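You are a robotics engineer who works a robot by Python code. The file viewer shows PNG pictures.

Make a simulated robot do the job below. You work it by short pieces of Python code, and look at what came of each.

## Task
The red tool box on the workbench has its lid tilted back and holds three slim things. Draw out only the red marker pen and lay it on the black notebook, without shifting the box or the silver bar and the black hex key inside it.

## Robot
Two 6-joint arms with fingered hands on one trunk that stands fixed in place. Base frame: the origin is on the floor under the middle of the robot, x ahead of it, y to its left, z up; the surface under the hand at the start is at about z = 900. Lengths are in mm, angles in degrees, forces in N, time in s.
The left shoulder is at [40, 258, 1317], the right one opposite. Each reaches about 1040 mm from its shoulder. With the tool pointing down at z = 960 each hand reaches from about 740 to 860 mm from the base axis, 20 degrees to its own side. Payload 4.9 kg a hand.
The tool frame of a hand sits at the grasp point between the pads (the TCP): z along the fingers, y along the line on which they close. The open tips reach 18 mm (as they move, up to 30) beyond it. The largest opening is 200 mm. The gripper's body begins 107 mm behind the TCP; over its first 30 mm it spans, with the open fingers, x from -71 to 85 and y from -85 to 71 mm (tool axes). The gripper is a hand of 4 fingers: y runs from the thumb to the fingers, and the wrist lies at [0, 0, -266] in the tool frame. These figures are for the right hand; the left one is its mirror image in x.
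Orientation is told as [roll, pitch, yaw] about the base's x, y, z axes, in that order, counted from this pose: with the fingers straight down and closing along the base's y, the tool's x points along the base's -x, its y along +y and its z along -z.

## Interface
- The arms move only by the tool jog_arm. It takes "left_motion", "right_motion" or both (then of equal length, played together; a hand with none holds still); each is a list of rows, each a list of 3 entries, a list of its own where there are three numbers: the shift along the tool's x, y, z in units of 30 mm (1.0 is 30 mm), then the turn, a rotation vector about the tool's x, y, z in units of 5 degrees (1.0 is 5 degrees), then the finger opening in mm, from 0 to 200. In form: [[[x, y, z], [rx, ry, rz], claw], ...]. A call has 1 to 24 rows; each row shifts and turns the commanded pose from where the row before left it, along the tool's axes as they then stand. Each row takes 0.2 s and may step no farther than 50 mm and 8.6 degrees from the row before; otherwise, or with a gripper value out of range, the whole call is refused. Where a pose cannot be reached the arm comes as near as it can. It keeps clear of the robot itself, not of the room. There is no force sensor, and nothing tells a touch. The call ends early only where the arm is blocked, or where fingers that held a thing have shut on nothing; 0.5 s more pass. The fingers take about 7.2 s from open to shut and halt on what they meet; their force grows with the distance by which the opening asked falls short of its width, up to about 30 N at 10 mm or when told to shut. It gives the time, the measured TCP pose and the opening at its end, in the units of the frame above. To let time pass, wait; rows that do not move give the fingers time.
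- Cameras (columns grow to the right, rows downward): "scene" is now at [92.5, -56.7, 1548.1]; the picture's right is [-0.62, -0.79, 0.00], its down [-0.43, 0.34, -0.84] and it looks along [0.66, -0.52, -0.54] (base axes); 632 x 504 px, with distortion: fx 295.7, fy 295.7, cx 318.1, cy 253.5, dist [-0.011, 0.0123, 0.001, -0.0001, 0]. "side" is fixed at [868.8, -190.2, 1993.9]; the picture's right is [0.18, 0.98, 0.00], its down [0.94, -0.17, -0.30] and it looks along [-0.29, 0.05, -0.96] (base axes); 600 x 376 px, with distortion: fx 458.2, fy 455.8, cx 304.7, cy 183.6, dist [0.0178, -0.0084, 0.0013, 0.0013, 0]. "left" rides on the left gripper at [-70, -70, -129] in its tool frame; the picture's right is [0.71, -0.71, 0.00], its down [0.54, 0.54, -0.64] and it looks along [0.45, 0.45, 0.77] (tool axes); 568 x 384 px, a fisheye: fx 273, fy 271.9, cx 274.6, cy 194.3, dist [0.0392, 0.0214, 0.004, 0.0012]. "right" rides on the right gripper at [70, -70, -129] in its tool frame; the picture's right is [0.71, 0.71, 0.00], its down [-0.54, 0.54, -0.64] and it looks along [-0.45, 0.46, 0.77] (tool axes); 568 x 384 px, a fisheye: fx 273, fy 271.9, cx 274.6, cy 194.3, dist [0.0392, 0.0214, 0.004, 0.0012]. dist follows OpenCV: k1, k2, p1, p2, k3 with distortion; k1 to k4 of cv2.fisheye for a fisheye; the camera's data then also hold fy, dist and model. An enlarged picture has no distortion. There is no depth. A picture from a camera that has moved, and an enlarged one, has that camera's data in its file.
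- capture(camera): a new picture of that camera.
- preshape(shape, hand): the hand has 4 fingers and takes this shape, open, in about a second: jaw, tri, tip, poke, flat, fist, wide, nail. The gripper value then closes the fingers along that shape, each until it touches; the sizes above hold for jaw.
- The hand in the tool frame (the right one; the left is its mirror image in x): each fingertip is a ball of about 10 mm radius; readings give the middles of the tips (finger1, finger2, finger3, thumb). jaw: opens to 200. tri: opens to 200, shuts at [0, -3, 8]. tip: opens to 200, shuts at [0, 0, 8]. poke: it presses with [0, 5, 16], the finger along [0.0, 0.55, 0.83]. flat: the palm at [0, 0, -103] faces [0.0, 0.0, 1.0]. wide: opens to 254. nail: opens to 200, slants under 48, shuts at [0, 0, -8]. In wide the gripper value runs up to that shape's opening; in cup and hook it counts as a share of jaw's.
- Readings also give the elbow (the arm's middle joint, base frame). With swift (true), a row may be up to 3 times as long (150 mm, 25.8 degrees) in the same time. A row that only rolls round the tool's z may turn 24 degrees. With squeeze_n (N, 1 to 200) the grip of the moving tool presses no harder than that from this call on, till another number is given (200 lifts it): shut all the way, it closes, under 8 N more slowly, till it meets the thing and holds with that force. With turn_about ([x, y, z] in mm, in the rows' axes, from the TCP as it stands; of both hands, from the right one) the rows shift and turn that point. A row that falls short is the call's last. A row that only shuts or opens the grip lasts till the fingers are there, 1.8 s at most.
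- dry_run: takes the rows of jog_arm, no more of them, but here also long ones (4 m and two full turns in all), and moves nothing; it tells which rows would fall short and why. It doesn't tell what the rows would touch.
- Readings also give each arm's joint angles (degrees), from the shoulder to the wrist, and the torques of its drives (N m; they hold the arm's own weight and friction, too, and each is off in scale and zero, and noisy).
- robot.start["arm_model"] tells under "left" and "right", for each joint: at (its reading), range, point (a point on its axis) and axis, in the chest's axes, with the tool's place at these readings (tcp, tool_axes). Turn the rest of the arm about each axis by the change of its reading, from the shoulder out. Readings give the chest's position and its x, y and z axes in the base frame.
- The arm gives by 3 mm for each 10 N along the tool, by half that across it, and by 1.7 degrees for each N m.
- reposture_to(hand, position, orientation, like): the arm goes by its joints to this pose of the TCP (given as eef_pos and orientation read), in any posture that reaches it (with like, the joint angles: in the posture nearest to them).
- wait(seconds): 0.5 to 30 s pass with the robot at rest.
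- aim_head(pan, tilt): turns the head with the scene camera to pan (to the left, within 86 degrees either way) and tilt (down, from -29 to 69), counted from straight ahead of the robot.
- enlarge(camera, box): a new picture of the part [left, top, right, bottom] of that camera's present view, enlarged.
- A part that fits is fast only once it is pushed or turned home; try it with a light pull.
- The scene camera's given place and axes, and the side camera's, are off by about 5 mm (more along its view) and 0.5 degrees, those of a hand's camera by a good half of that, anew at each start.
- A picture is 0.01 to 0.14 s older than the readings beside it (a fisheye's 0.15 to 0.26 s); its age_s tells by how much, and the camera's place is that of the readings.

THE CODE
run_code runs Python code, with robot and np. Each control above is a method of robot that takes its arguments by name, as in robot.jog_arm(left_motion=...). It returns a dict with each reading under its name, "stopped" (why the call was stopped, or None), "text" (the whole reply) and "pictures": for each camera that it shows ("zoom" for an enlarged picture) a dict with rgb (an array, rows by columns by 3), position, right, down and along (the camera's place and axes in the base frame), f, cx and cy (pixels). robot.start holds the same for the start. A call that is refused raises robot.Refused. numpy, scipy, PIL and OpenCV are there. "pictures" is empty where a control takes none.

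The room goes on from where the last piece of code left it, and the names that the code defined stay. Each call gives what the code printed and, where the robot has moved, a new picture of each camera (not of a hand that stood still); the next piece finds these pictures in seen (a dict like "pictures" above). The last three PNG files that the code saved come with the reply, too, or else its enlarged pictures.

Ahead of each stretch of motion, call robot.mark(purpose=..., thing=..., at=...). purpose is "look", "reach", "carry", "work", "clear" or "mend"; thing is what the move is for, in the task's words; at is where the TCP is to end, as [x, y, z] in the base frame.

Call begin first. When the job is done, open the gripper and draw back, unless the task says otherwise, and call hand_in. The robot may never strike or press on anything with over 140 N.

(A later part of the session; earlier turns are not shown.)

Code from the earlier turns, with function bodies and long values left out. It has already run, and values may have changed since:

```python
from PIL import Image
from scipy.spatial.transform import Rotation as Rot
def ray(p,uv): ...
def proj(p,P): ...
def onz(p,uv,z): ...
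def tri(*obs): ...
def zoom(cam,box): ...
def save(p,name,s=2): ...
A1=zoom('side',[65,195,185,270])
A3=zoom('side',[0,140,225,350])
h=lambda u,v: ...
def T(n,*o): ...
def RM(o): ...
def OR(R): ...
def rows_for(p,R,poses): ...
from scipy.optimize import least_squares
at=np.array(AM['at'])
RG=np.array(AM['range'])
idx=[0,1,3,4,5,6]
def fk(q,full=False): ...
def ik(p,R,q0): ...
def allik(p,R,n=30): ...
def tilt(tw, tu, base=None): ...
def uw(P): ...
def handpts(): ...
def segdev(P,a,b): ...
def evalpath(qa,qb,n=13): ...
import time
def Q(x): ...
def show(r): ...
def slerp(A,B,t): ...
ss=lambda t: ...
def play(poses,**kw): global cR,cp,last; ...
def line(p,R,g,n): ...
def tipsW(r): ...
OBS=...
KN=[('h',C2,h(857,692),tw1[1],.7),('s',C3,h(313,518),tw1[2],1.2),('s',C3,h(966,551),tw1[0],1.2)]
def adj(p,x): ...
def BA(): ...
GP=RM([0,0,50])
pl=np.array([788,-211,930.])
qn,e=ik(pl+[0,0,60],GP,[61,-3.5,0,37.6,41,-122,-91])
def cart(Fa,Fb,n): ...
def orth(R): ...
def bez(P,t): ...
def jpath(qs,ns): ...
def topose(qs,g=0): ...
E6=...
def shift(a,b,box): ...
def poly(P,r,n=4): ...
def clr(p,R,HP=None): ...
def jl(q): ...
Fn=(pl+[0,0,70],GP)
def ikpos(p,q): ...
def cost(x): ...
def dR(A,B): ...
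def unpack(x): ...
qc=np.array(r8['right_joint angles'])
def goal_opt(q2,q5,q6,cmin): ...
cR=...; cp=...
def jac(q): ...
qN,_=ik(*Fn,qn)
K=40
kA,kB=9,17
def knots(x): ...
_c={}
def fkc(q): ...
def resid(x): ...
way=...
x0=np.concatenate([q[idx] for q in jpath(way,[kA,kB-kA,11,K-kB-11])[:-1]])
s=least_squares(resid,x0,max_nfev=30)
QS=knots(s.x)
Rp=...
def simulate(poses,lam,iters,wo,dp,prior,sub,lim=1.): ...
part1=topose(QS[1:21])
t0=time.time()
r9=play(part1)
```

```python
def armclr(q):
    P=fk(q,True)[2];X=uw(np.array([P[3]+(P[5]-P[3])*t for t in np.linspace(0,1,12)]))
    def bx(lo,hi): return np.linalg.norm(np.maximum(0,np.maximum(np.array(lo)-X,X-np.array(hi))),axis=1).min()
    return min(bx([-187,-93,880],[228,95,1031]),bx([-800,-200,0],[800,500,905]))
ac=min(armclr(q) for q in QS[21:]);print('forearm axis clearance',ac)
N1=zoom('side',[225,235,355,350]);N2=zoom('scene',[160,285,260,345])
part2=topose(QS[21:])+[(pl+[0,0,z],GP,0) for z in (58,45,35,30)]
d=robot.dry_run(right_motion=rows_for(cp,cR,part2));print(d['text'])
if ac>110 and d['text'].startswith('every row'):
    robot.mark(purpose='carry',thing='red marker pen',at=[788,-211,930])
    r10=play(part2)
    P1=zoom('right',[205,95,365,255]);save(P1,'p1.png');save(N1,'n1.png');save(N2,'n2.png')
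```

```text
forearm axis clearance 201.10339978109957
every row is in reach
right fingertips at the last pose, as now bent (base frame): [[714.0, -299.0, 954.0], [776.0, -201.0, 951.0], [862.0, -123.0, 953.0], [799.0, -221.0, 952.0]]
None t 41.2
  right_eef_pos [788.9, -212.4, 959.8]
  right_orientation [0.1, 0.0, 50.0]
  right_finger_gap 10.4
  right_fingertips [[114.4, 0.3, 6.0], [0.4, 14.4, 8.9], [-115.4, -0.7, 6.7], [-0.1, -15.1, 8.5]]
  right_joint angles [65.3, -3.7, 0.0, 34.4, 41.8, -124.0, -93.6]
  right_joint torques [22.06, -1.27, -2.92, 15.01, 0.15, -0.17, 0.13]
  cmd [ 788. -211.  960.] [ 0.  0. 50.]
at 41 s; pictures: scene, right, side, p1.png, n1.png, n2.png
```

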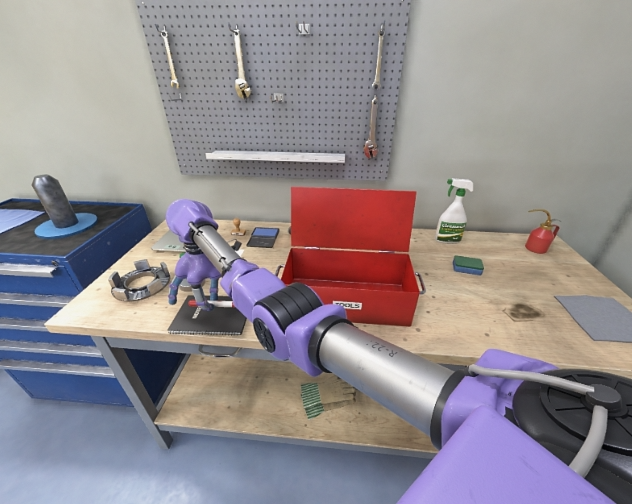

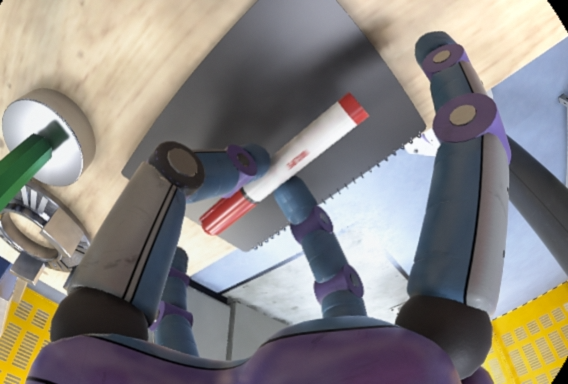

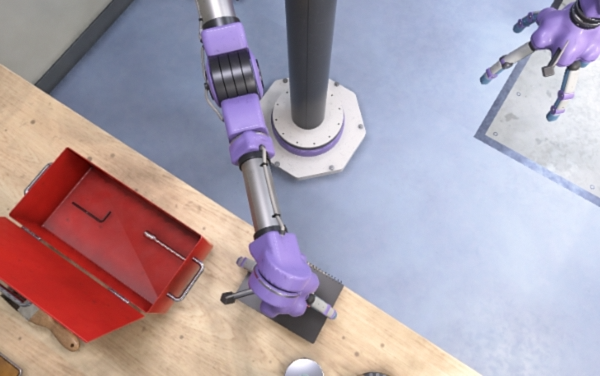

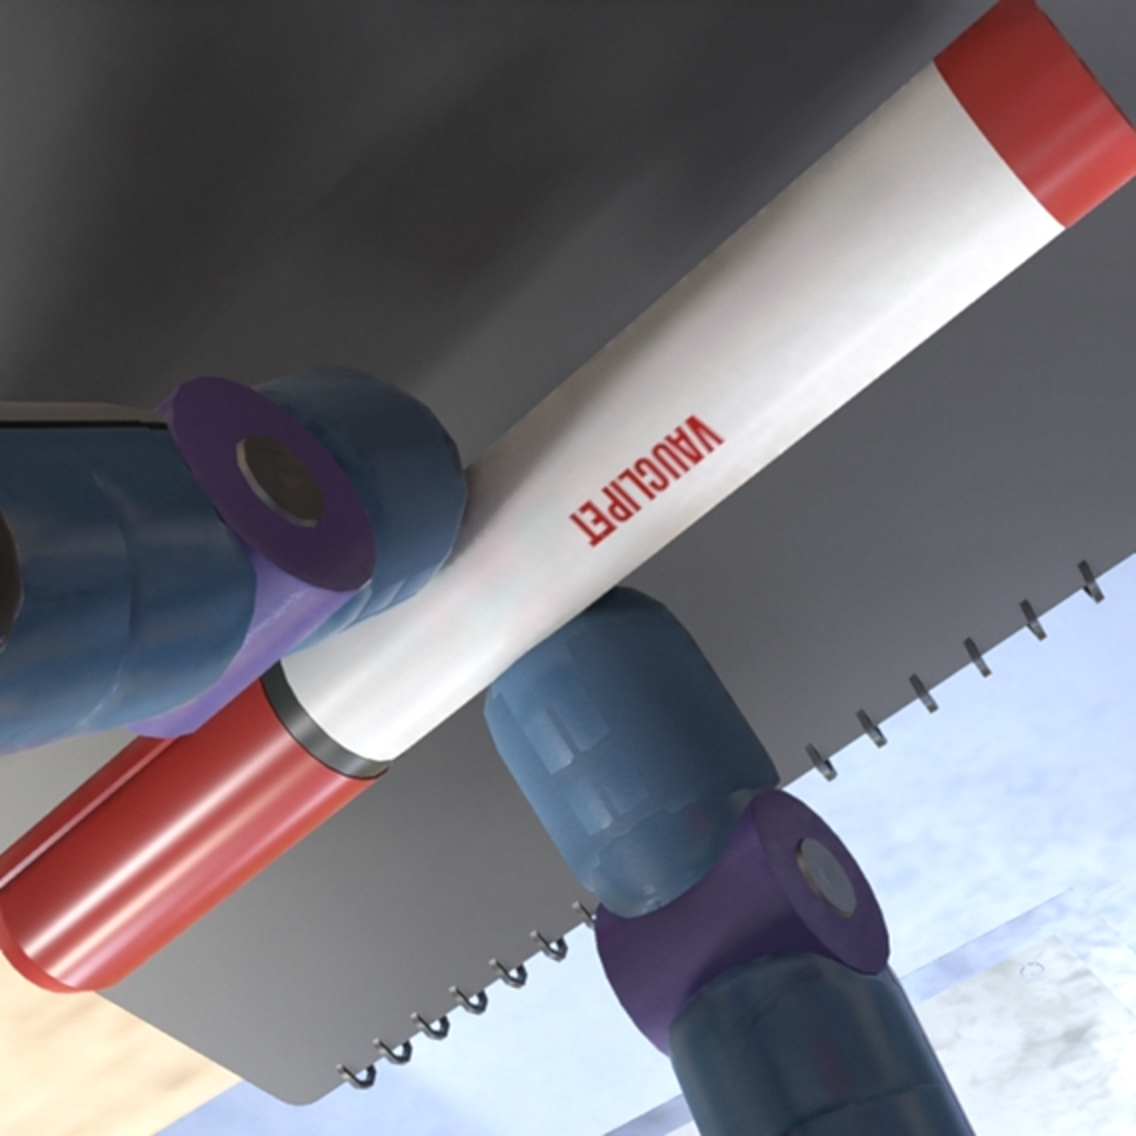

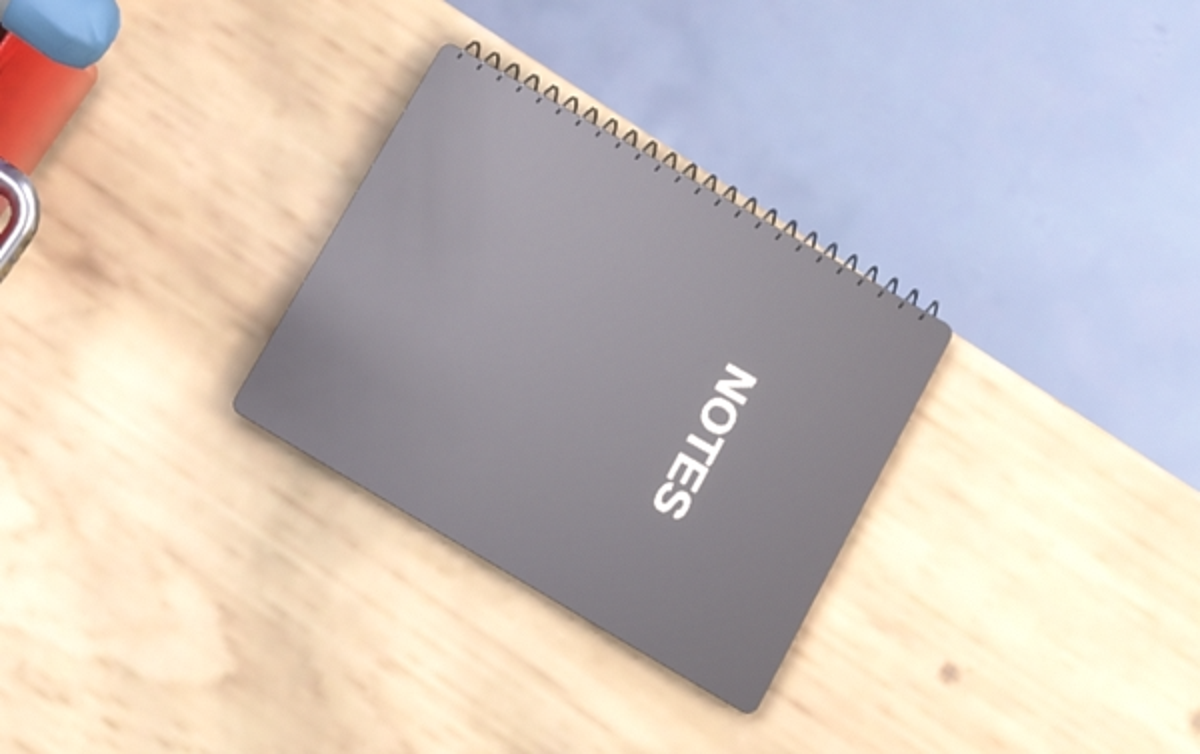

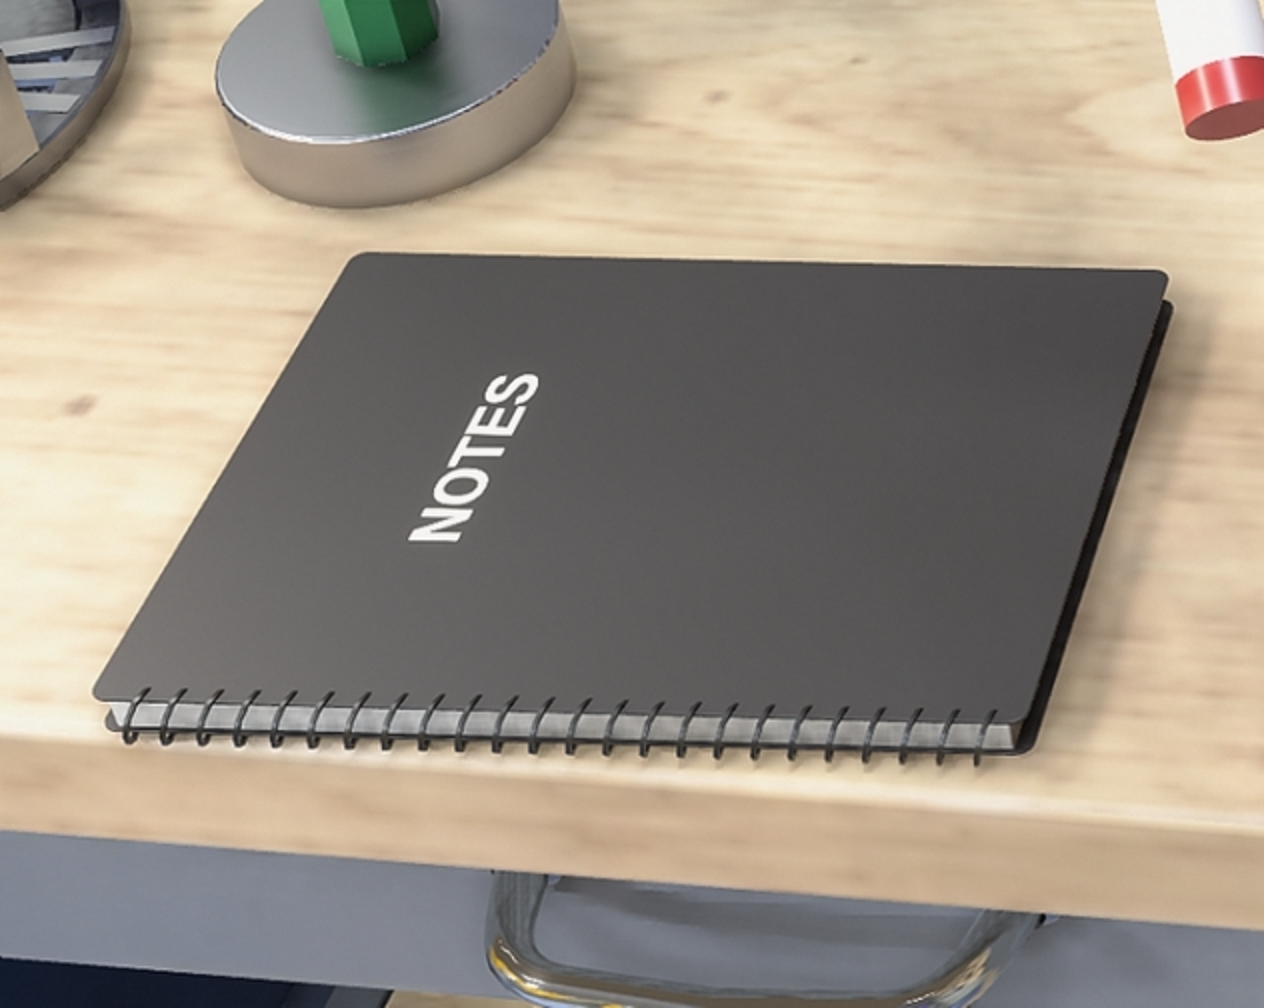

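```python
H10=seen['right']
OBS['nb1']=[('d',N1,h(234,407)),('s',N2,h(1165,273))]
OBS['nb2']=[('d',N1,h(751,713)),('s',N2,h(358,254)),('h',H10,(122,172))]
OBS['nb3']=[('d',N1,h(445,43)),('s',N2,h(1019,721)),('h',H10,(427.5,128))]
OBS['nb4']=[('d',N1,h(951,329)),('s',N2,h(95,696)),('h',P1,h(300,1105))]
OBS['ringL']=[('d',N1,h(922,319)),('s',N2,h(147,690)),('h',P1,h(341,1065))]
OBS['ringL5']=[('s',N2,h(329,694)),('h',P1,h(535,931))]
OBS['ringR']=[('d',N1,h(459,57)),('s',N2,h(993,712))]
OBS['N1']=[('d',N1,h(757,376)),('s',N2,h(409,540)),('h',E6,h(367,128))]
OBS['N2']=[('d',N1,h(733,363)),('s',N2,h(457,542)),('h',E6,h(385,117))]
tw10=tipsW(r10);KN.append(('h',P1,h(588,682),tw10[1],.7))
CAM,PTS=BA()
```

```text
cost 11.438070077996136 [[-0.1 -1.1 -1.4  0.3  0.1 -0. ]
 [ 2.7  2.   8.3 -0.3  0.1  0.3]
 [ 0.6  1.9  2.8 -0.3  0.2  0.5]]
hexshort [ 525.3 -601.1  908.3] [-69.4 -24.5 908.3] [0.8 0.8 1.5]
V [ 572.9 -589.2  922.4] [-27.9   1.6 922.4] [0.6 0.8 1.4]
T [ 583.  -578.7  922.6] [-13.2   1.6 922.6] [0.6 0.8 1.4]
band [ 605.  -554.2  915.5] [ 19.7   0.5 915.5] [0.6 0.8 1.3]
rw [ 550.9 -610.8  914.6] [-58.6   0.6 914.6] [0.7 0.7 1.6]
bar [ 596.7 -520.4  915.4] [ 38.3 -28.8 915.4] [0.7 1.5 2. ]
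clip [ 644.2 -527.6  918. ] [ 66.   10.4 918. ] [0.7 0.9 1.3]
clip0 [ 616.6 -556.3  916.4] [ 26.1  10.4 916.4] [0.7 0.8 1.3]
spot [ 559.1 -628.9  904.5] [-66.   19.1 904.5] [0.7 0.8 1.8]
rimFL [ 655.3 -369.6 1029.7] [ 187.7  -90.9 1029.7] [0.9 1.  1.3]
rimBL [ 790.5 -496.3 1030.7] [ 189.9   94.4 1030.7] [1.2 1.  1.5]
floorBR [ 530.6 -762.1  908.1] [-181.9   90.8  908.1] [1.1 1.8 2.2]
floorBL [ 786.3 -496.9  906.9] [186.5  91.7 906.9] [3.2 1.8 3.1]
floorFR [ 399.1 -639.9  903.4] [-184.7  -88.8  903.4] [2.  1.4 3.7]
botFL [ 656.8 -369.6  903. ] [188.7 -89.8 903. ] [1.  1.  1.9]
lidTL [ 832.3 -535.2 1216.7] [ 190.7  151.5 1216.7] [1.6 1.4 1.6]
lidBL [ 796.  -500.7 1034.8] [ 190.4  101.4 1034.8] [1.2 1.2 1.7]
nb1 [ 783.8 -336.5  913.3] [300.6 -21.1 913.3] [1.1 1.1 1.9]
nb2 [ 917.5 -179.5  912.9] [506.4 -33.3 912.9] [1.3 1.3 1.9]
notes [ 826.7 -177.1  913. ] [ 445.3 -100.4  913. ] [1.2 1.3 2. ]
nb3 [ 672.  -242.7  912.9] [ 290.8 -166.7  912.9] [0.8 0.9 1.4]
nb4 [805.8 -85.2 913.1] [ 497.2 -179.1  913.1] [0.9 1.5 1.7]
ringL [800.3 -94.6 912.9] [ 486.5 -176.6  912.9] [0.9 1.5 1.7]
ringL5 [ 774.1 -126.1  912.8] [ 445.6 -173.7  912.8] [1.  1.4 1.6]
ringR [ 677.8 -238.8  913.2] [ 297.7 -165.2  913.2] [1.1 1.1 1.9]
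N1 [ 808.3 -155.4  914.8] [ 448.2 -128.7  914.8] [1.1 1.3 1.5]
N2 [ 801.8 -163.3  914.5] [ 438.1 -128.   914.5] [1.  1.3 1.5]
at 41 s; pictures: none, as the robot has not moved
```

```python
pf=np.array([790,-211,930.4])
robot.mark(purpose='carry',thing='red marker pen',at=[float(v) for v in pf])
r11=play(line(pf,GP,0,7))
P2=zoom('right',[205,95,365,255]);P3=zoom('scene',[160,275,260,345]);save(P2,'p2.png');save(P3,'p3.png')
Pa=adj(P2,CAM['h'])
for n in ('nb4','ringL','N1','N2'): print(n,proj(Pa,PTS[n])*2)
```

```text
None t 42.8
  right_eef_pos [792.0, -210.1, 933.4]
  right_orientation [0.0, 0.0, 50.0]
  right_finger_gap 10.4
  right_fingertips [[114.4, 0.3, 6.0], [0.5, 16.2, 9.0], [-115.4, -0.7, 6.7], [-0.1, -15.1, 8.5]]
  right_joint angles [66.0, -3.6, 0.0, 29.0, 37.7, -116.9, -97.6]
  right_joint torques [20.2, -0.25, -3.07, 12.59, -0.07, 0.07, 0.1]
  cmd [ 790.  -211.   930.4] [ 0.  0. 50.]
nb4 [[ 311.4 1254.2]]
ringL [[ 352.9 1216.3]]
N1 [[306.  921.9]]
N2 [[364.2 876.5]]
at 43 s; pictures: scene, right, side, p2.png, p3.png
```

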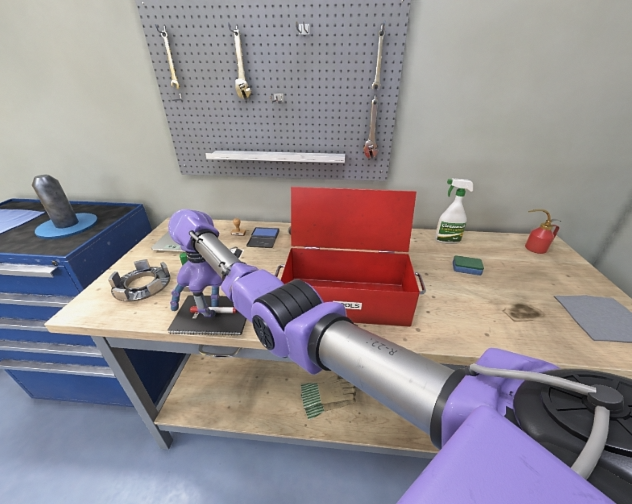

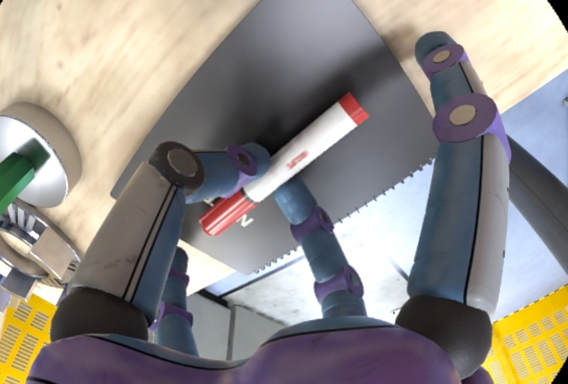

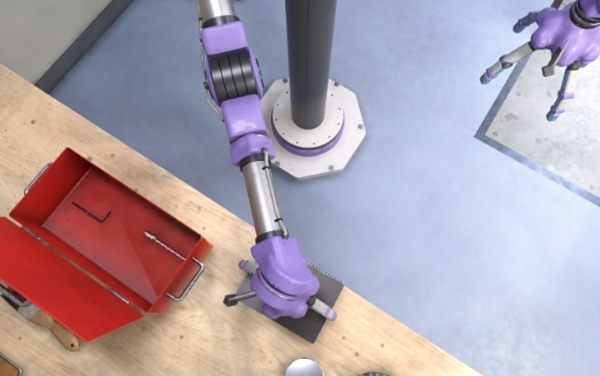

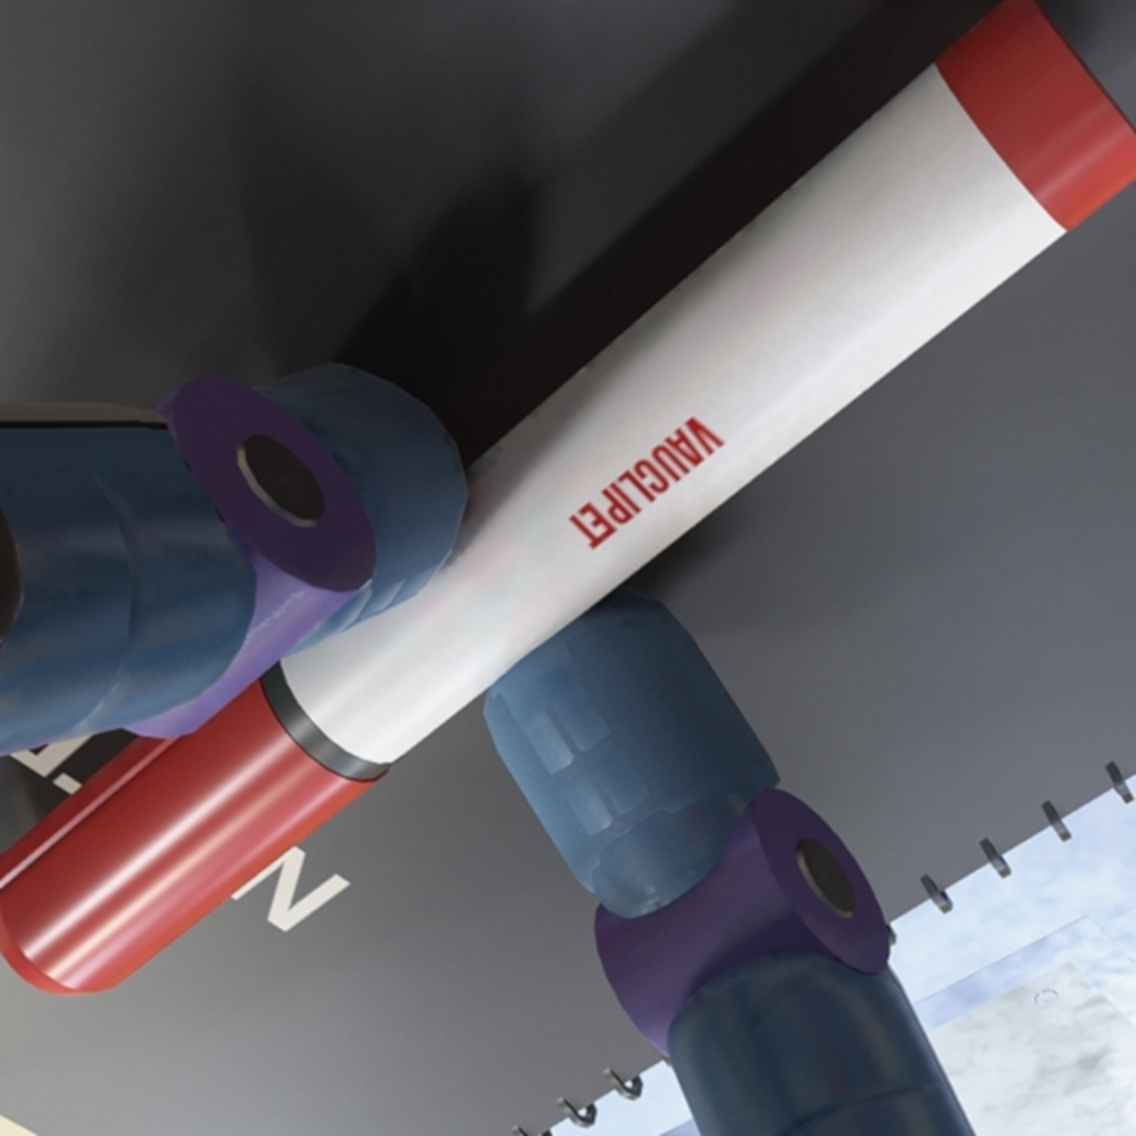

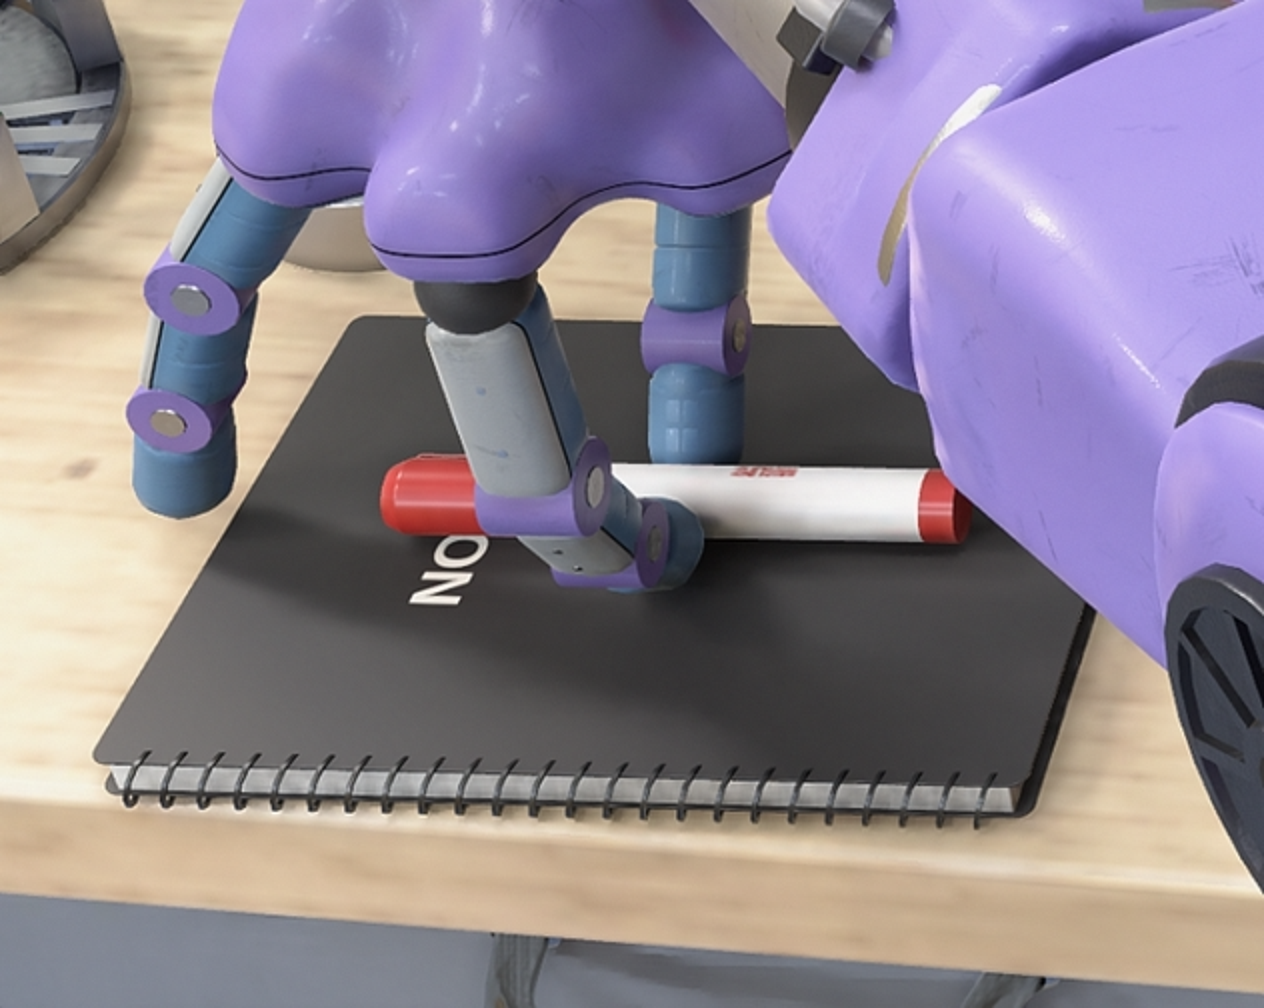

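```python
pu=np.array([783,-205,1030.])
p0=cp.copy()
poses=[(p0,GP,32)]+[(bez([p0,p0+[0,0,50],pu],ss(i/10)),GP,32+6*i) for i in range(1,11)]
d=robot.dry_run(right_motion=rows_for(cp,cR,poses));print(d['text'],ik(pu,GP,qN))
if d['text'].startswith('every row'):
    robot.mark(purpose='clear',thing='red marker pen',at=[float(v) for v in pu])
    r12=play(poses)
    V1=zoom('side',[0,140,225,350]);V2=zoom('scene',[160,285,260,345]);V3=zoom('side',[65,195,185,270])
    save(V1,'v1.png');save(V2,'v2.png')
    Image.fromarray((V3['rgb']//2+A1['rgb']//2)).resize((1200,754)).save('v3.png')
    print('lid,box',shift(A3,V1,(145,335,190,368)),shift(A3,V1,(250,295,310,325)),shift(A3,V1,(10,120,85,185)))
    print('key',shift(A1,V3,(50,30,150,120)),shift(A1,V3,(205,70,240,105)),'bar',shift(A1,V3,(385,170,470,240)),shift(A1,V3,(500,250,590,335)))
    print('notebook',shift(N2,V2,(35,330,110,385)),shift(N2,V2,(470,340,530,390)))
```

```text
every row is in reach
right fingertips at the last pose, as now bent (base frame): [[709.0, -293.0, 1024.0], [771.0, -195.0, 1021.0], [857.0, -117.0, 1023.0], [794.0, -214.0, 1022.0]] (array([  67.1,   -4.4,    0. ,   41. ,   51.1, -138.6,  -83.6]), np.float64(3.4570124500117034e-13))
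None t 46.0
  right_eef_pos [782.0, -206.3, 1030.0]
  right_orientation [0.0, -0.1, 50.0]
  right_finger_gap 91.1
  right_fingertips [[146.5, 0.2, -13.2], [0.0, 56.2, 8.2], [-145.9, 0.2, -13.2], [-0.3, -55.8, 7.7]]
  right_joint angles [67.0, -4.3, 0.0, 41.2, 51.3, -138.7, -83.6]
  right_joint torques [22.68, -1.65, -2.79, 13.76, -0.02, -0.09, 0.11]
  cmd [ 783. -205. 1030.] [ 0.  0. 50.]
lid,box (0, 0, 0.99) (0, 0, 1.0) (0, 0, 1.0)
key (0, 0, 0.93) (1, 0, 0.89) bar (0, 0, 0.98) (0, 0, 1.0)
notebook (0, 0, 1.0) (0, 0, 0.99)
at 46 s; pictures: scene, right, side, v1.png, v2.png, v3.png
```

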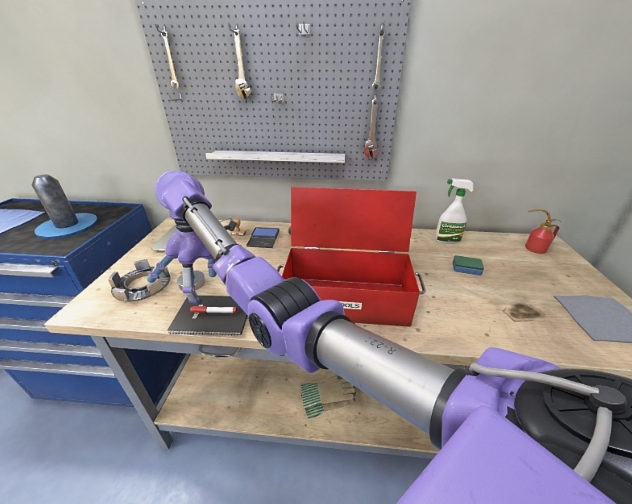

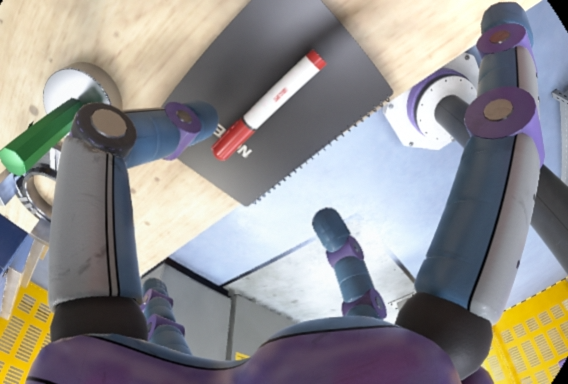

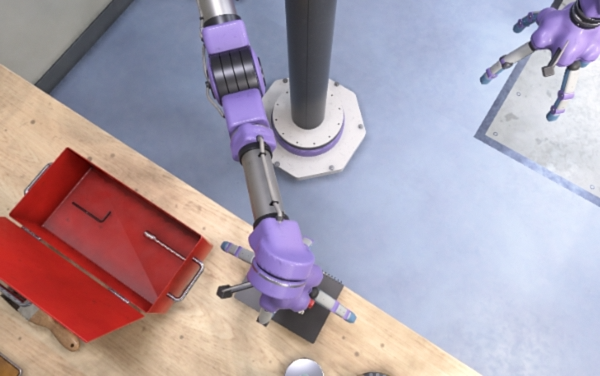

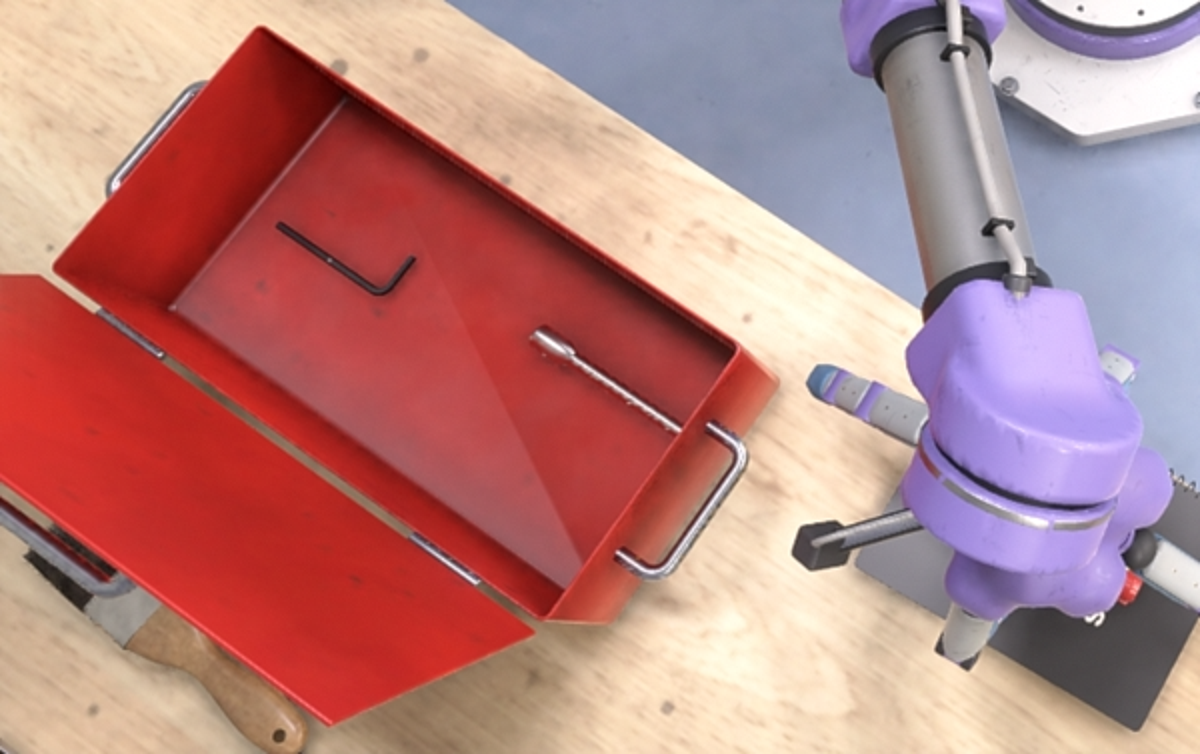

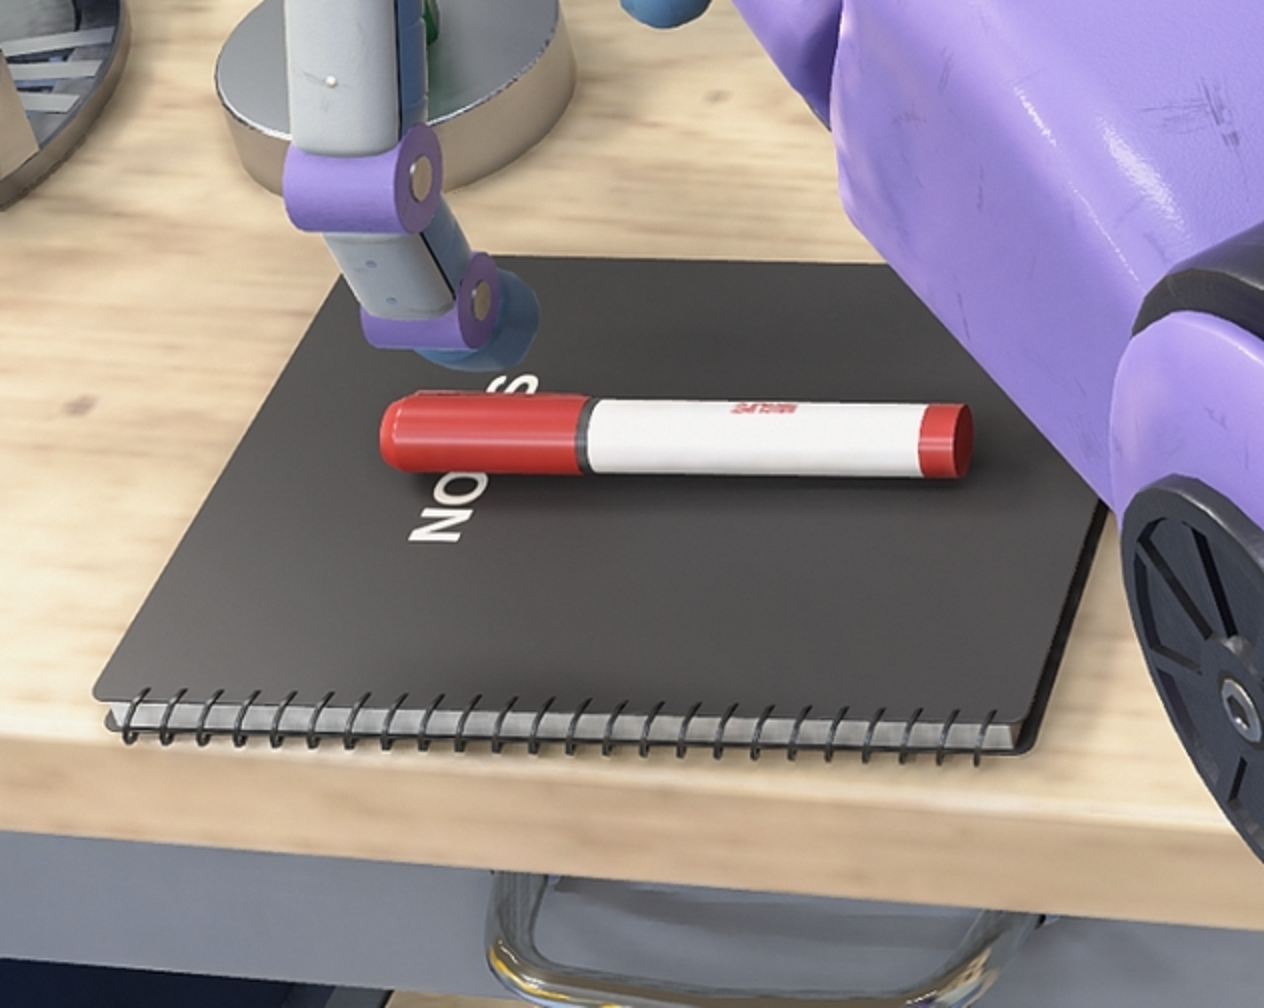

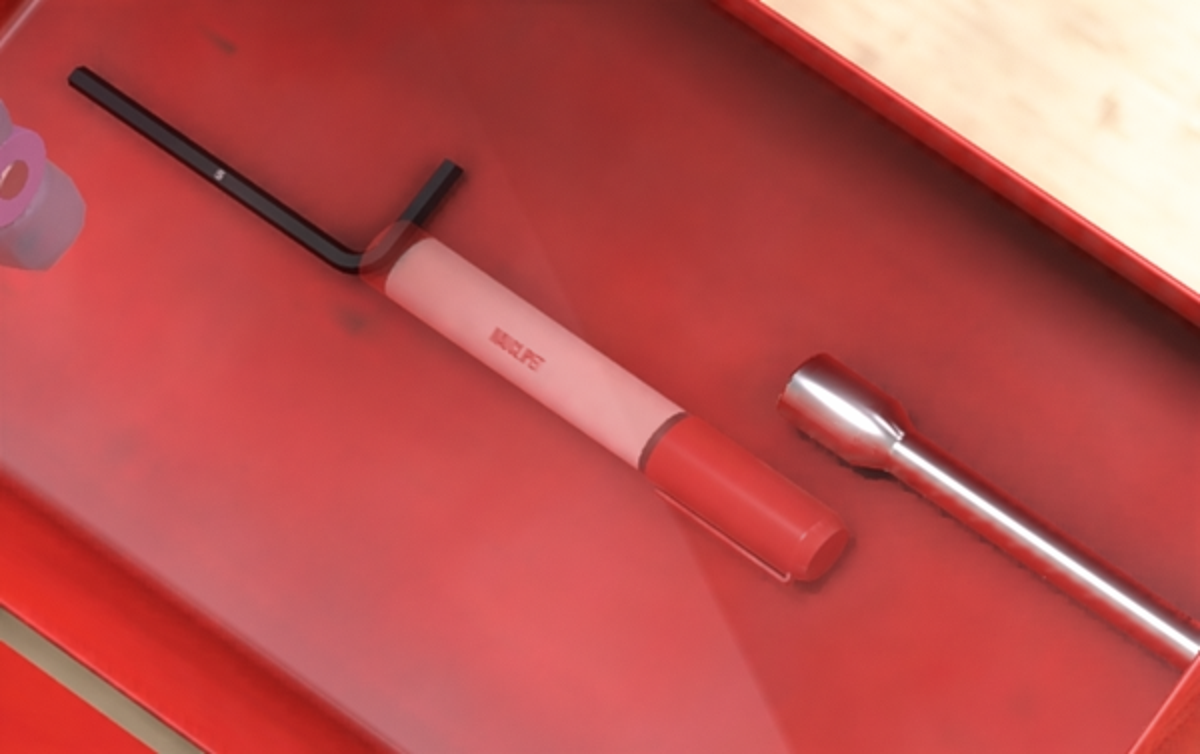

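Request:
hand_in()

```text
Handed in.
```

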